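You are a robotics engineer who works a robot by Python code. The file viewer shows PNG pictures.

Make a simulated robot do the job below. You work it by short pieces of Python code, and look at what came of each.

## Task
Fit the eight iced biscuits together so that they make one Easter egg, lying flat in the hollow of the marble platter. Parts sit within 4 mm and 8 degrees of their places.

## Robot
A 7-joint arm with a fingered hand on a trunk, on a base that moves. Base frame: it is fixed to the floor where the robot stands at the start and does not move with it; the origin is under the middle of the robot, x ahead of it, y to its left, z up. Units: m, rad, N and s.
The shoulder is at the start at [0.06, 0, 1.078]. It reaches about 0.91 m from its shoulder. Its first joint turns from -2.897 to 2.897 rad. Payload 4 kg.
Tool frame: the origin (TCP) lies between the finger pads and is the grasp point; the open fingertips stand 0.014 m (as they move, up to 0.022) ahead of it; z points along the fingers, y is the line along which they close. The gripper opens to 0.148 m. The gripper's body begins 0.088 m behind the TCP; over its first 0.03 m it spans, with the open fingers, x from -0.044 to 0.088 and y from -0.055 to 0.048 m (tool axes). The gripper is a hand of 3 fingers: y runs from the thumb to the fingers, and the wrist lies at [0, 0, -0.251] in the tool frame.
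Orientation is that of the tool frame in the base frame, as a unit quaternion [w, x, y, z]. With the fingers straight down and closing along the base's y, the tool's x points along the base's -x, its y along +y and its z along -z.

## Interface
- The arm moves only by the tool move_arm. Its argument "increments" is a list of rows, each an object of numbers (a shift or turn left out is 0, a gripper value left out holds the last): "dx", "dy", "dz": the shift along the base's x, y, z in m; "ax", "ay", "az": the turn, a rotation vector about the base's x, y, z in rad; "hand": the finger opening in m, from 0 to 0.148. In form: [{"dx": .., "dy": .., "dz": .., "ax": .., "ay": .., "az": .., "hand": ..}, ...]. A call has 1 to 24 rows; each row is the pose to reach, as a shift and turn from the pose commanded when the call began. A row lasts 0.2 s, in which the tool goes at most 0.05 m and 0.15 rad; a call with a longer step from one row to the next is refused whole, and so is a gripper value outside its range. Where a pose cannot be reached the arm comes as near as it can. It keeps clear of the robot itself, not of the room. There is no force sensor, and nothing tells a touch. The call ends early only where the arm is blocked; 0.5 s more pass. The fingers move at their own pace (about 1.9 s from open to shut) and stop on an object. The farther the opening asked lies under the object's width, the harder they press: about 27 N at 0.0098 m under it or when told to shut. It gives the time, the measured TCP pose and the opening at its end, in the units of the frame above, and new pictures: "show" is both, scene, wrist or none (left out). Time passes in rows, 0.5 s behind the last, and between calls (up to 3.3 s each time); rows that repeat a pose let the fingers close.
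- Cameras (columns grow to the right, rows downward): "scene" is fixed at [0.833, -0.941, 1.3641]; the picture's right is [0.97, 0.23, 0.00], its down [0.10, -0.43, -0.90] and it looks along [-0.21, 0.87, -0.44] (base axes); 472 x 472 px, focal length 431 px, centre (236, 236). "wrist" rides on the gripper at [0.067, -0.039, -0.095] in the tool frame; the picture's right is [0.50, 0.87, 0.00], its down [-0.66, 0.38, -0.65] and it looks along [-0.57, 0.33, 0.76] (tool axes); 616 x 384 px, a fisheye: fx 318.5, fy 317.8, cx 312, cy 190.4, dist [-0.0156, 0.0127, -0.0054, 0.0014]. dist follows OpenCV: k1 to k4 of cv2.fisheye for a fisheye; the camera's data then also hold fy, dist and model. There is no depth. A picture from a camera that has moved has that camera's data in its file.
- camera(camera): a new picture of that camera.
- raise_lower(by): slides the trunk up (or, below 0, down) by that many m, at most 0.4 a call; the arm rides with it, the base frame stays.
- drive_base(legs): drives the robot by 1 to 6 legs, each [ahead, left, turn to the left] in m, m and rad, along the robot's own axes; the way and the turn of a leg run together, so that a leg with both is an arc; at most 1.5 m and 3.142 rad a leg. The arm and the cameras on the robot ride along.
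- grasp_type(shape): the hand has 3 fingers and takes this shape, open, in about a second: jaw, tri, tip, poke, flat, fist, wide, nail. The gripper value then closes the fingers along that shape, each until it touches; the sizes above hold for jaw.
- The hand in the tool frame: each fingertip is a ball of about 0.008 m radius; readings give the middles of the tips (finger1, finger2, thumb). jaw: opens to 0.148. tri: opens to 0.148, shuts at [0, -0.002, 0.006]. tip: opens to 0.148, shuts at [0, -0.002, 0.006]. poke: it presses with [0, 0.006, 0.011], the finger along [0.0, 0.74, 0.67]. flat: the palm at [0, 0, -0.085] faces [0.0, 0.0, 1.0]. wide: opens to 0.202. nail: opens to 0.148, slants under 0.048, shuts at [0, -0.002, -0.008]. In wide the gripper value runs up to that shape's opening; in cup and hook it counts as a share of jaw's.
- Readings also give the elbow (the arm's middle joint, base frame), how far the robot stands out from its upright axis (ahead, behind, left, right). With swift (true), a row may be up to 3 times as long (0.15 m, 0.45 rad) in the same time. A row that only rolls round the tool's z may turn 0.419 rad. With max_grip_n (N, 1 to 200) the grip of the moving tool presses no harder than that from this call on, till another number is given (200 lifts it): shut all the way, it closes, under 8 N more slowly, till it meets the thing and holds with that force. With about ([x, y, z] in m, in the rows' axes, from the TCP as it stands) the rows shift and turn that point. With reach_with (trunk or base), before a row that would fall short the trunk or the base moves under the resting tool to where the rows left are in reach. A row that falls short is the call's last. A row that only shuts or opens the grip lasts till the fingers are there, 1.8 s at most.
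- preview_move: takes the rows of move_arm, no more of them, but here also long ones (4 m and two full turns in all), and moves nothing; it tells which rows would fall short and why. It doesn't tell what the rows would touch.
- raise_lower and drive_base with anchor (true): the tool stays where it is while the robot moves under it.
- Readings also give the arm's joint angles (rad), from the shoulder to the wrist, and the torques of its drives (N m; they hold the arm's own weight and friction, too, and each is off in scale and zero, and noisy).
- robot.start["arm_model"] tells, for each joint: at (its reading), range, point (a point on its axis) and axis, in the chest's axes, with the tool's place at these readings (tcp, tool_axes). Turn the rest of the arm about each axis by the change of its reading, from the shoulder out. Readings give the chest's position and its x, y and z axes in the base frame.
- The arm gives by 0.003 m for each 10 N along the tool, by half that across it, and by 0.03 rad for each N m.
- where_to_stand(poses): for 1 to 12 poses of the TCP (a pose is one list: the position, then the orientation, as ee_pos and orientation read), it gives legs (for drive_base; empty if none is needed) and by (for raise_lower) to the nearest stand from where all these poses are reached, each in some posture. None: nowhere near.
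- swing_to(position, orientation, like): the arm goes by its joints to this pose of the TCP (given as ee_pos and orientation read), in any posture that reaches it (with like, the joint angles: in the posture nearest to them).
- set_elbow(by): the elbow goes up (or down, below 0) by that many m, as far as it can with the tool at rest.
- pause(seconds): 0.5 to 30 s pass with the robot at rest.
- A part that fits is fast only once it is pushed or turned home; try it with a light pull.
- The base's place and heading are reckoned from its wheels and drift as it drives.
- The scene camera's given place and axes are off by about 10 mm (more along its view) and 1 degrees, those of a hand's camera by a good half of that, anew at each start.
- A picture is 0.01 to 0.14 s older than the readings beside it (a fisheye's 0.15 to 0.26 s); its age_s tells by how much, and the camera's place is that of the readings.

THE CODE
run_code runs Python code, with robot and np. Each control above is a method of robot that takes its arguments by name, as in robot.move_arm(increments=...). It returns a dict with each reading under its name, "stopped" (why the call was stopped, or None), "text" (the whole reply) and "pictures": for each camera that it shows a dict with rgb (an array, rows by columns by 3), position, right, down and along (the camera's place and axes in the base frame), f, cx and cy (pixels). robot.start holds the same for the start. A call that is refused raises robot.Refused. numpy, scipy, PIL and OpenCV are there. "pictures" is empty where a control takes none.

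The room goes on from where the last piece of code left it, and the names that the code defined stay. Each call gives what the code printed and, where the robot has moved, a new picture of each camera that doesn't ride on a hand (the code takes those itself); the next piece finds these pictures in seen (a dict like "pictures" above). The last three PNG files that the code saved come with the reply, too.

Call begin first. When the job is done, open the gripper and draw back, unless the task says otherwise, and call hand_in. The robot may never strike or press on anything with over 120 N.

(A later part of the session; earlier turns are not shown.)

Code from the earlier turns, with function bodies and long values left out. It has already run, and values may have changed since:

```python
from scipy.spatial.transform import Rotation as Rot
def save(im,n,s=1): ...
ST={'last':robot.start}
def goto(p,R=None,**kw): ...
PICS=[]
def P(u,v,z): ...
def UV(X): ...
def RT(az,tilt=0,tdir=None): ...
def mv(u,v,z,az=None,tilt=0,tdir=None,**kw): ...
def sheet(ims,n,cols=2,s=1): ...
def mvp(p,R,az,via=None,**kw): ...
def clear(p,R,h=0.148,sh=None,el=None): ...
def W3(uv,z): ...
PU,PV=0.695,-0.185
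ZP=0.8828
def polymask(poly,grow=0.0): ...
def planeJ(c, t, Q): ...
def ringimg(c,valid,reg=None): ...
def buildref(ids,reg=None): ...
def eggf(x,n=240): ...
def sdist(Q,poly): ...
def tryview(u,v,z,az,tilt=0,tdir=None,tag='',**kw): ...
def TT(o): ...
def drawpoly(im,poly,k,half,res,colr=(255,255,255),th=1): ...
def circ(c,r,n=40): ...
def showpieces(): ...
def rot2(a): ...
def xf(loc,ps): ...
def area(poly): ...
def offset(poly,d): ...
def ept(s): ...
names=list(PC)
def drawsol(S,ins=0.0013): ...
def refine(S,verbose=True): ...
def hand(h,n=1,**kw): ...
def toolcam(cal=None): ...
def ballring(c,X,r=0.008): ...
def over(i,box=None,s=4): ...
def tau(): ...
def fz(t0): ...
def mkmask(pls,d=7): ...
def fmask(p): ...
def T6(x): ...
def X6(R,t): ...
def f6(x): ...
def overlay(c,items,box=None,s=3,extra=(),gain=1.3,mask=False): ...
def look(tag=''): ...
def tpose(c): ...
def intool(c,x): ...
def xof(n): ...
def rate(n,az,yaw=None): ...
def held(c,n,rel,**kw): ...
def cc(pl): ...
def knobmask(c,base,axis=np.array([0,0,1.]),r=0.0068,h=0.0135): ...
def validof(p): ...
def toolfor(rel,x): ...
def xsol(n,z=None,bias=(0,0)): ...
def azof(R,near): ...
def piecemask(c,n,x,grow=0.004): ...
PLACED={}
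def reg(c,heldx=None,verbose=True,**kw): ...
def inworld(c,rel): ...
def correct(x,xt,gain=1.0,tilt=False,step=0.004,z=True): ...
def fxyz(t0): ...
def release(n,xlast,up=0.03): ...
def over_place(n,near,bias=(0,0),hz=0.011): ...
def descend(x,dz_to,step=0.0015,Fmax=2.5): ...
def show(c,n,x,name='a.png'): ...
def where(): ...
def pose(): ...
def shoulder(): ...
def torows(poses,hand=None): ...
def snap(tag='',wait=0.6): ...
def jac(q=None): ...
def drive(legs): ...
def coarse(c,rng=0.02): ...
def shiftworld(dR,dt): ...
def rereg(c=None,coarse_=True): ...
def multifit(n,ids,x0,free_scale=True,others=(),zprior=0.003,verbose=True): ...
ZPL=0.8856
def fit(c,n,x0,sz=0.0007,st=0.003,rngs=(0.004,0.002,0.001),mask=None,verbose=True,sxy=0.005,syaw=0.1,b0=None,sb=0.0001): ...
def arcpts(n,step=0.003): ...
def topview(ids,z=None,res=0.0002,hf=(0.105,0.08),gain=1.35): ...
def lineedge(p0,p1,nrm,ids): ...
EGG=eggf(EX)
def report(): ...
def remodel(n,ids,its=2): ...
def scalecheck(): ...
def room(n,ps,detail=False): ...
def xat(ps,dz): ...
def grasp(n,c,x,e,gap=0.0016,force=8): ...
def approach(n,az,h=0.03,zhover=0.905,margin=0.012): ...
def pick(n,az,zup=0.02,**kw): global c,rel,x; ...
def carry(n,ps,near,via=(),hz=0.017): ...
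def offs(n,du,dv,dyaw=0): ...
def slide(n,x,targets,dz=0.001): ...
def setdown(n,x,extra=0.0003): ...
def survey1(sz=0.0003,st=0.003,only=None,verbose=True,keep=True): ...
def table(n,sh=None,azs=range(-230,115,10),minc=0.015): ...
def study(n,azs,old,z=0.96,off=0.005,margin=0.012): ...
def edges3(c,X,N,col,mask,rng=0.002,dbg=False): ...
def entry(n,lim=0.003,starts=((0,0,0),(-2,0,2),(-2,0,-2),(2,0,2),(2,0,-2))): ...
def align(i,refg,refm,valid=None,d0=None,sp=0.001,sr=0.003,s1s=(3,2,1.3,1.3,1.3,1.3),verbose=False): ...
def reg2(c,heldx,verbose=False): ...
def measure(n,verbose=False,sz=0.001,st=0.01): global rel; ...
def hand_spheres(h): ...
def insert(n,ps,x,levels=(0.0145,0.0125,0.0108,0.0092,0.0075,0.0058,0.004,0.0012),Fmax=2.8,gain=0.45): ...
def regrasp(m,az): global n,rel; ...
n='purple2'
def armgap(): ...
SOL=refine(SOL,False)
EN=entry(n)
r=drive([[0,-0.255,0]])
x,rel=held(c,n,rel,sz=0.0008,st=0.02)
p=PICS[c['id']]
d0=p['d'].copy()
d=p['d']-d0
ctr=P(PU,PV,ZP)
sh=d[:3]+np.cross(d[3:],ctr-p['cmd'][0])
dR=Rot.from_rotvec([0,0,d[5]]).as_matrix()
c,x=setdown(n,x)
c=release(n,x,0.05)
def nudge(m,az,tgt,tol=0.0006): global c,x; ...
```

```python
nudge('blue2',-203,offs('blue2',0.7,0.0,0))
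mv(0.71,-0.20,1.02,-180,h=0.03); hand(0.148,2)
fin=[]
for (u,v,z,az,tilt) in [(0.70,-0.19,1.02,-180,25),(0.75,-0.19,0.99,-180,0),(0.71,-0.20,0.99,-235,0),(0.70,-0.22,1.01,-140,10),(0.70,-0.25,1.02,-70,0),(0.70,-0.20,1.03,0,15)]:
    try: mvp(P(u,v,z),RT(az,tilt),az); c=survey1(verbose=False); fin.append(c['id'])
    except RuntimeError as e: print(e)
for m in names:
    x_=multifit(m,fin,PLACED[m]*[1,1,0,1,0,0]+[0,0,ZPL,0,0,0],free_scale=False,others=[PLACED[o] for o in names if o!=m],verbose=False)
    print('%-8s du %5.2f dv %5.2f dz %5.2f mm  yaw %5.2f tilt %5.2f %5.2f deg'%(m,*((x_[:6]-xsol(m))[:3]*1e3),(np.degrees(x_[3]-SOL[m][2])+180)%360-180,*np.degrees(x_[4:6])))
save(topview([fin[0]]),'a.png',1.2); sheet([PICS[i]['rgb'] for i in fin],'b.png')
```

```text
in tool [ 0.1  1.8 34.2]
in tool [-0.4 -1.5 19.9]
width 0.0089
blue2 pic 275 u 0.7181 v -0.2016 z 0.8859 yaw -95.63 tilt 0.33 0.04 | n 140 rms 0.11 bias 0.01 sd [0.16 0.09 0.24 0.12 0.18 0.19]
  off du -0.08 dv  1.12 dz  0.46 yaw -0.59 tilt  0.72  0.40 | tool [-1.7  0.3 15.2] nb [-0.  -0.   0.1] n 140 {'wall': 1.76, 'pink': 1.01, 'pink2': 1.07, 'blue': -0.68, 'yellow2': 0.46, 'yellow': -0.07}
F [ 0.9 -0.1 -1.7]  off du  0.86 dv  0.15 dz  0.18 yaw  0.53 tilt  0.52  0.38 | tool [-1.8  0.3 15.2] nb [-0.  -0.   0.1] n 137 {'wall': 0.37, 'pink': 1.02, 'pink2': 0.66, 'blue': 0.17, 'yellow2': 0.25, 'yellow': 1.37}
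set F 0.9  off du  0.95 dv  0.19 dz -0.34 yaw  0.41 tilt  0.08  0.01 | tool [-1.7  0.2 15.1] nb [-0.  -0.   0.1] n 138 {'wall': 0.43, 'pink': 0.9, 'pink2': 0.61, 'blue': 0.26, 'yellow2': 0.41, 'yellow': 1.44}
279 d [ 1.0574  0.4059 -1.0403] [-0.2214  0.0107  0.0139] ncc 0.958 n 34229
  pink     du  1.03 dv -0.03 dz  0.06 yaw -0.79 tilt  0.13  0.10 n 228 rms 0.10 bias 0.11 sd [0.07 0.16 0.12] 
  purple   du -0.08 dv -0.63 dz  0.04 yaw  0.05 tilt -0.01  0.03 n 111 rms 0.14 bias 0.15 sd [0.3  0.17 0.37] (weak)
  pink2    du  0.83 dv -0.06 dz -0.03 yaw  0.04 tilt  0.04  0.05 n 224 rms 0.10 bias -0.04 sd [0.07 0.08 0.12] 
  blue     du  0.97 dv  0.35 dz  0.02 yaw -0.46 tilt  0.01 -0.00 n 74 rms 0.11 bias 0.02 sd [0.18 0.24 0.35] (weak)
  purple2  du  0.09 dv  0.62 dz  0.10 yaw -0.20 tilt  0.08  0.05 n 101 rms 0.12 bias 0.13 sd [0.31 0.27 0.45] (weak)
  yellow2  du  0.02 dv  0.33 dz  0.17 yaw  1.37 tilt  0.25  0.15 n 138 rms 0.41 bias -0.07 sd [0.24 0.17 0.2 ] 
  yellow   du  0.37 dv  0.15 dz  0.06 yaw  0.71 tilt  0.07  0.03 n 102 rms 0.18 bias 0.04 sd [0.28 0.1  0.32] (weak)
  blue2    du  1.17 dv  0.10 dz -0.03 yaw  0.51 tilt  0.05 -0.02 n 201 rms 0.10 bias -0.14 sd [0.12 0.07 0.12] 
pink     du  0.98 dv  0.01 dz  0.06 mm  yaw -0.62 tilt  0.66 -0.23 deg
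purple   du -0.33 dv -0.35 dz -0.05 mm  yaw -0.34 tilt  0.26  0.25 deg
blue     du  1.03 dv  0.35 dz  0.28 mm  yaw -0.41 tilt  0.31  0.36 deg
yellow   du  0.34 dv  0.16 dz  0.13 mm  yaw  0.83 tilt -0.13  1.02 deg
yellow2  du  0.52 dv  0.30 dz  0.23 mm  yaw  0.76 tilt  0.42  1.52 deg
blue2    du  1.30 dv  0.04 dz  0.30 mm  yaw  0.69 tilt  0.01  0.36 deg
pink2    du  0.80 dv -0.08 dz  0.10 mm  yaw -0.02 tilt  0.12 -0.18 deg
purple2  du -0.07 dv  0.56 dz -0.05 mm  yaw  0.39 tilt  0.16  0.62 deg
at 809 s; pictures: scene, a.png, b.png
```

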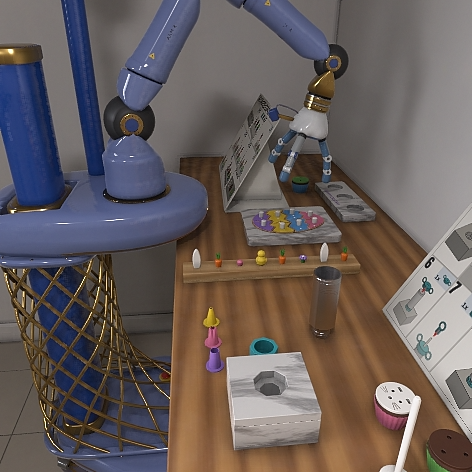

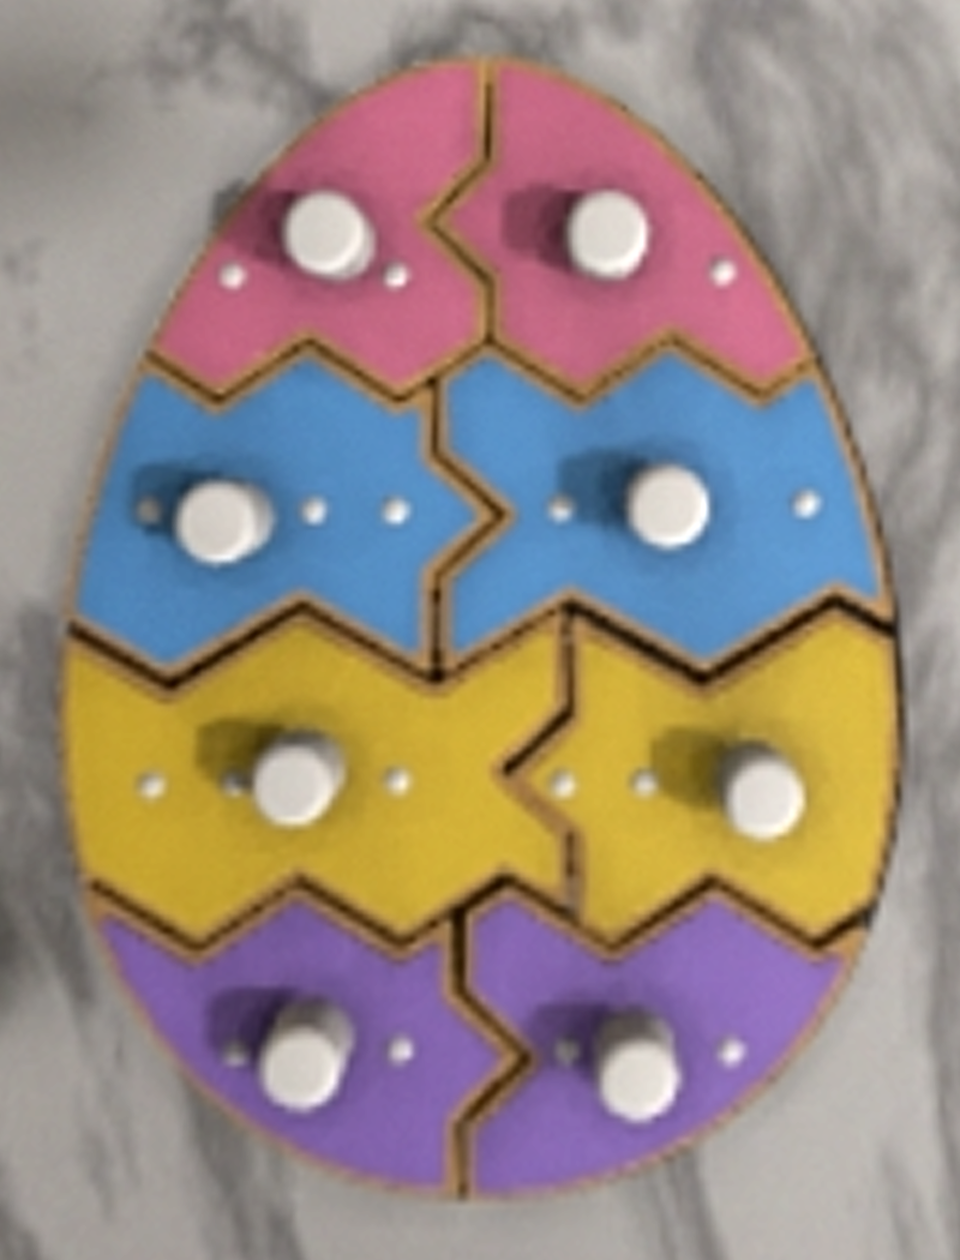

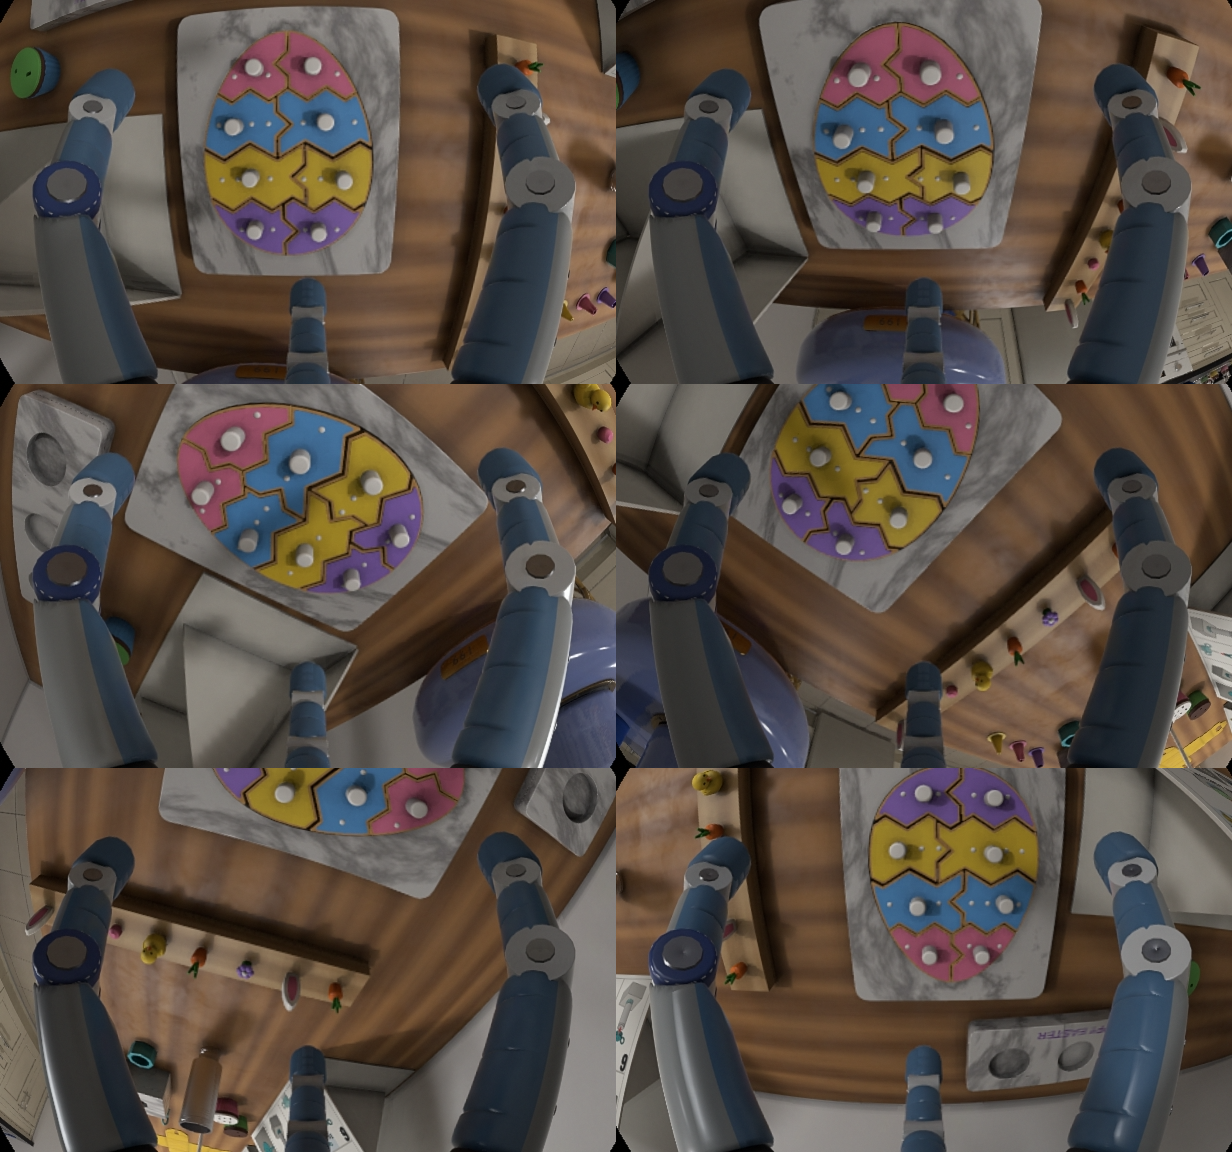

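```python
r=mvp(P(0.66,-0.24,1.12),RT(-30),-30)
r=mv(0.62,-0.25,1.18,-40)
r=robot.pause(seconds=0.5)
print(r['text'][:900])
w=robot.camera(camera='wrist')
from PIL import Image
Image.fromarray(w['pictures']['wrist']['rgb']).resize((1232,768),Image.LANCZOS).save('final_wrist.png')
```

```text
t: 811.6
ee_pos: [0.6638, -0.018, 1.1781]
orientation: [-0.002, 0.419, 0.908, 0.001]
grip_width: 0.1457
shape: tip
fingertips: [[0.0708, 0.0402, 0.0065], [-0.0706, 0.041, 0.0049], [0.0, -0.0824, 0.0051]]
joint angles: [-0.243, -0.161, -0.403, 2.019, -0.059, 1.272, -0.496]
joint torques: [-0.11, -4.32, 0.5, -6.47, 0.0, 0.07, -0.03]
elbow: [0.3541, -0.085, 1.4914]
trunk travel left (down, up): [-0.587, 0.003]
robot x, y, heading: [0.3097, -0.0806, 0.345]
stands out: [0.435, 0.33, 0.327, 0.302]
chest position: [0.3061, -0.0808, 1.1524]
chest axes: [[0.9402, 0.3405, 0.0], [-0.3405, 0.9402, 0.0], [0.0, 0.0, 1.0]]
at 812 s; pictures: scene, final_wrist.png
```

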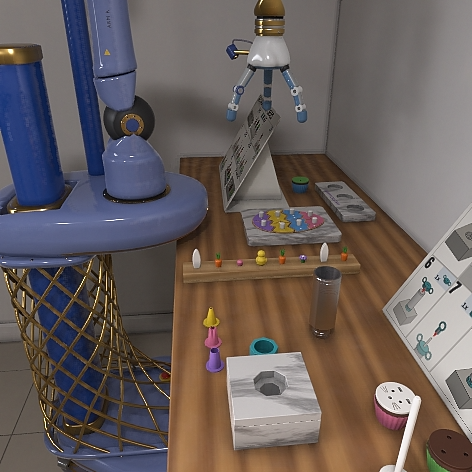

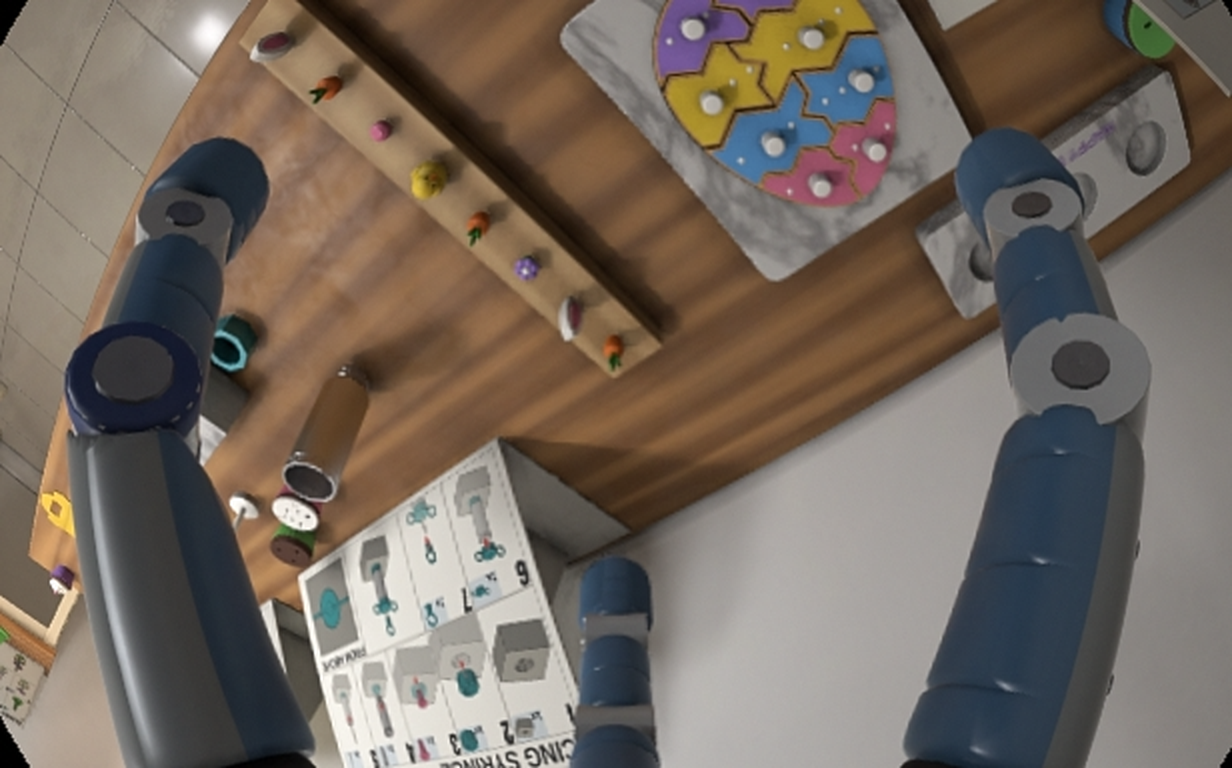

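```python
r=robot.drive_base(legs=[[-0.15,0,0]])
print(r['stopped'], r['text'][:500])
w=robot.camera(camera='wrist')
Image.fromarray(w['pictures']['wrist']['rgb']).resize((1232,768),Image.LANCZOS).save('final_wrist.png')
s=robot.camera(camera='scene')['pictures']['scene']['rgb']
Image.fromarray(s[180:290,200:390]).resize((1140,660),Image.LANCZOS).save('final_scene_crop.png')
```

```text
None t: 813.4
ee_pos: [0.5221, -0.0707, 1.1787]
orientation: [-0.002, 0.419, 0.908, 0.001]
grip_width: 0.1457
shape: tip
fingertips: [[0.0708, 0.0402, 0.0065], [-0.0706, 0.041, 0.0049], [0.0, -0.0824, 0.0051]]
joint angles: [-0.243, -0.161, -0.403, 2.019, -0.059, 1.272, -0.496]
joint torques: [-0.07, -4.45, 0.52, -6.43, 0.0, 0.07, -0.02]
elbow: [0.2096, -0.1359, 1.4866]
trunk travel left (down, up): [-0.587, 0.003]
robot x, y, heading: [0.1612, -0.1298, 0.347]
stands out: [0.435, 0.336, 0.327, 0.3]
c
at 813 s; pictures: scene, final_wrist.png, final_scene_crop.png
```

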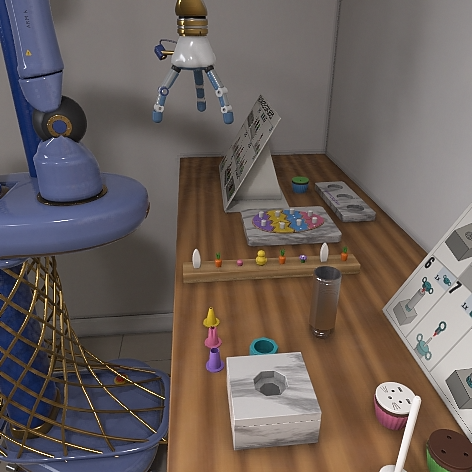

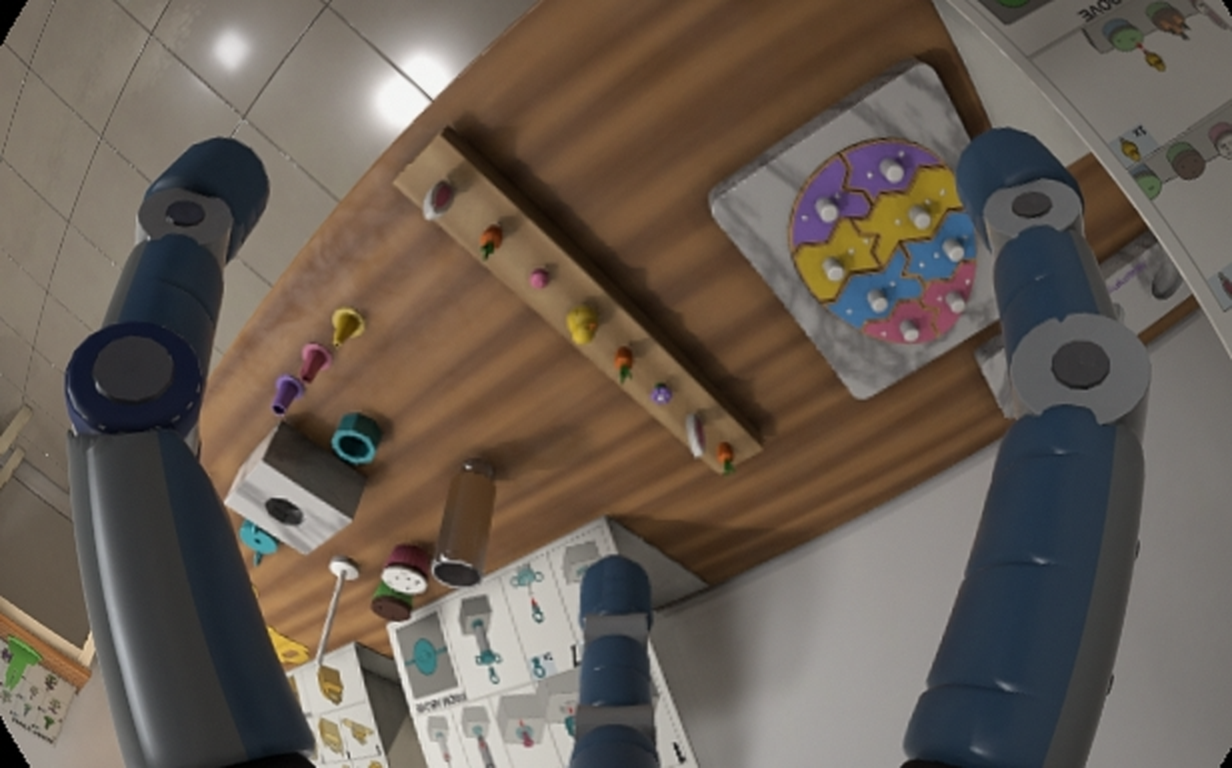

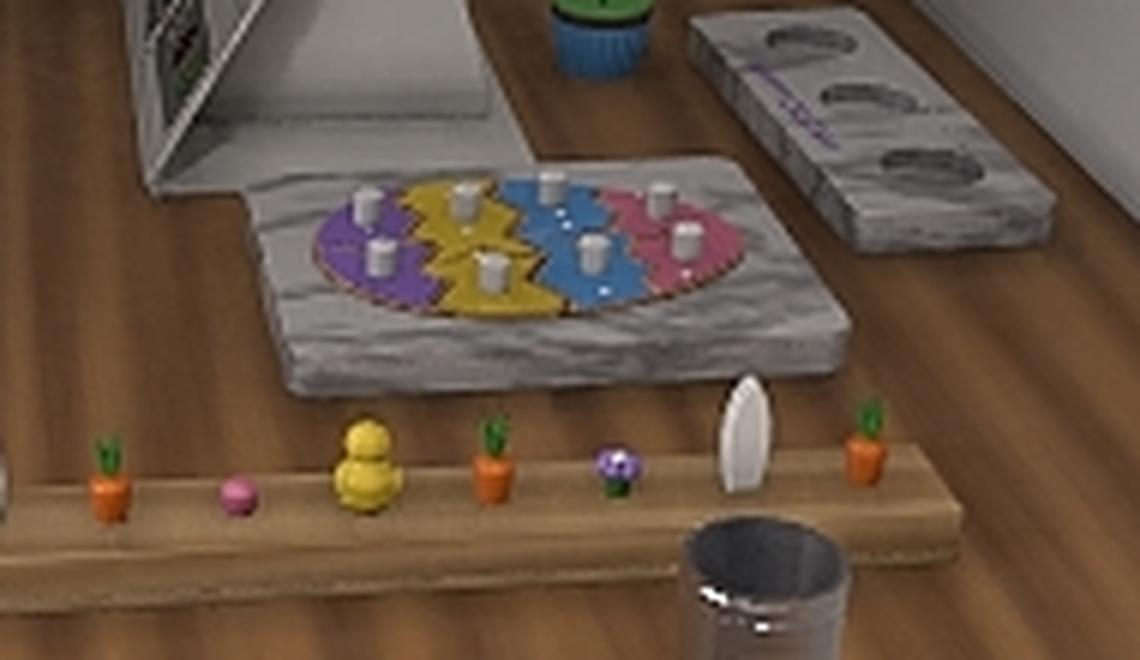

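Request:
hand_in()

```text
Handed in.
```

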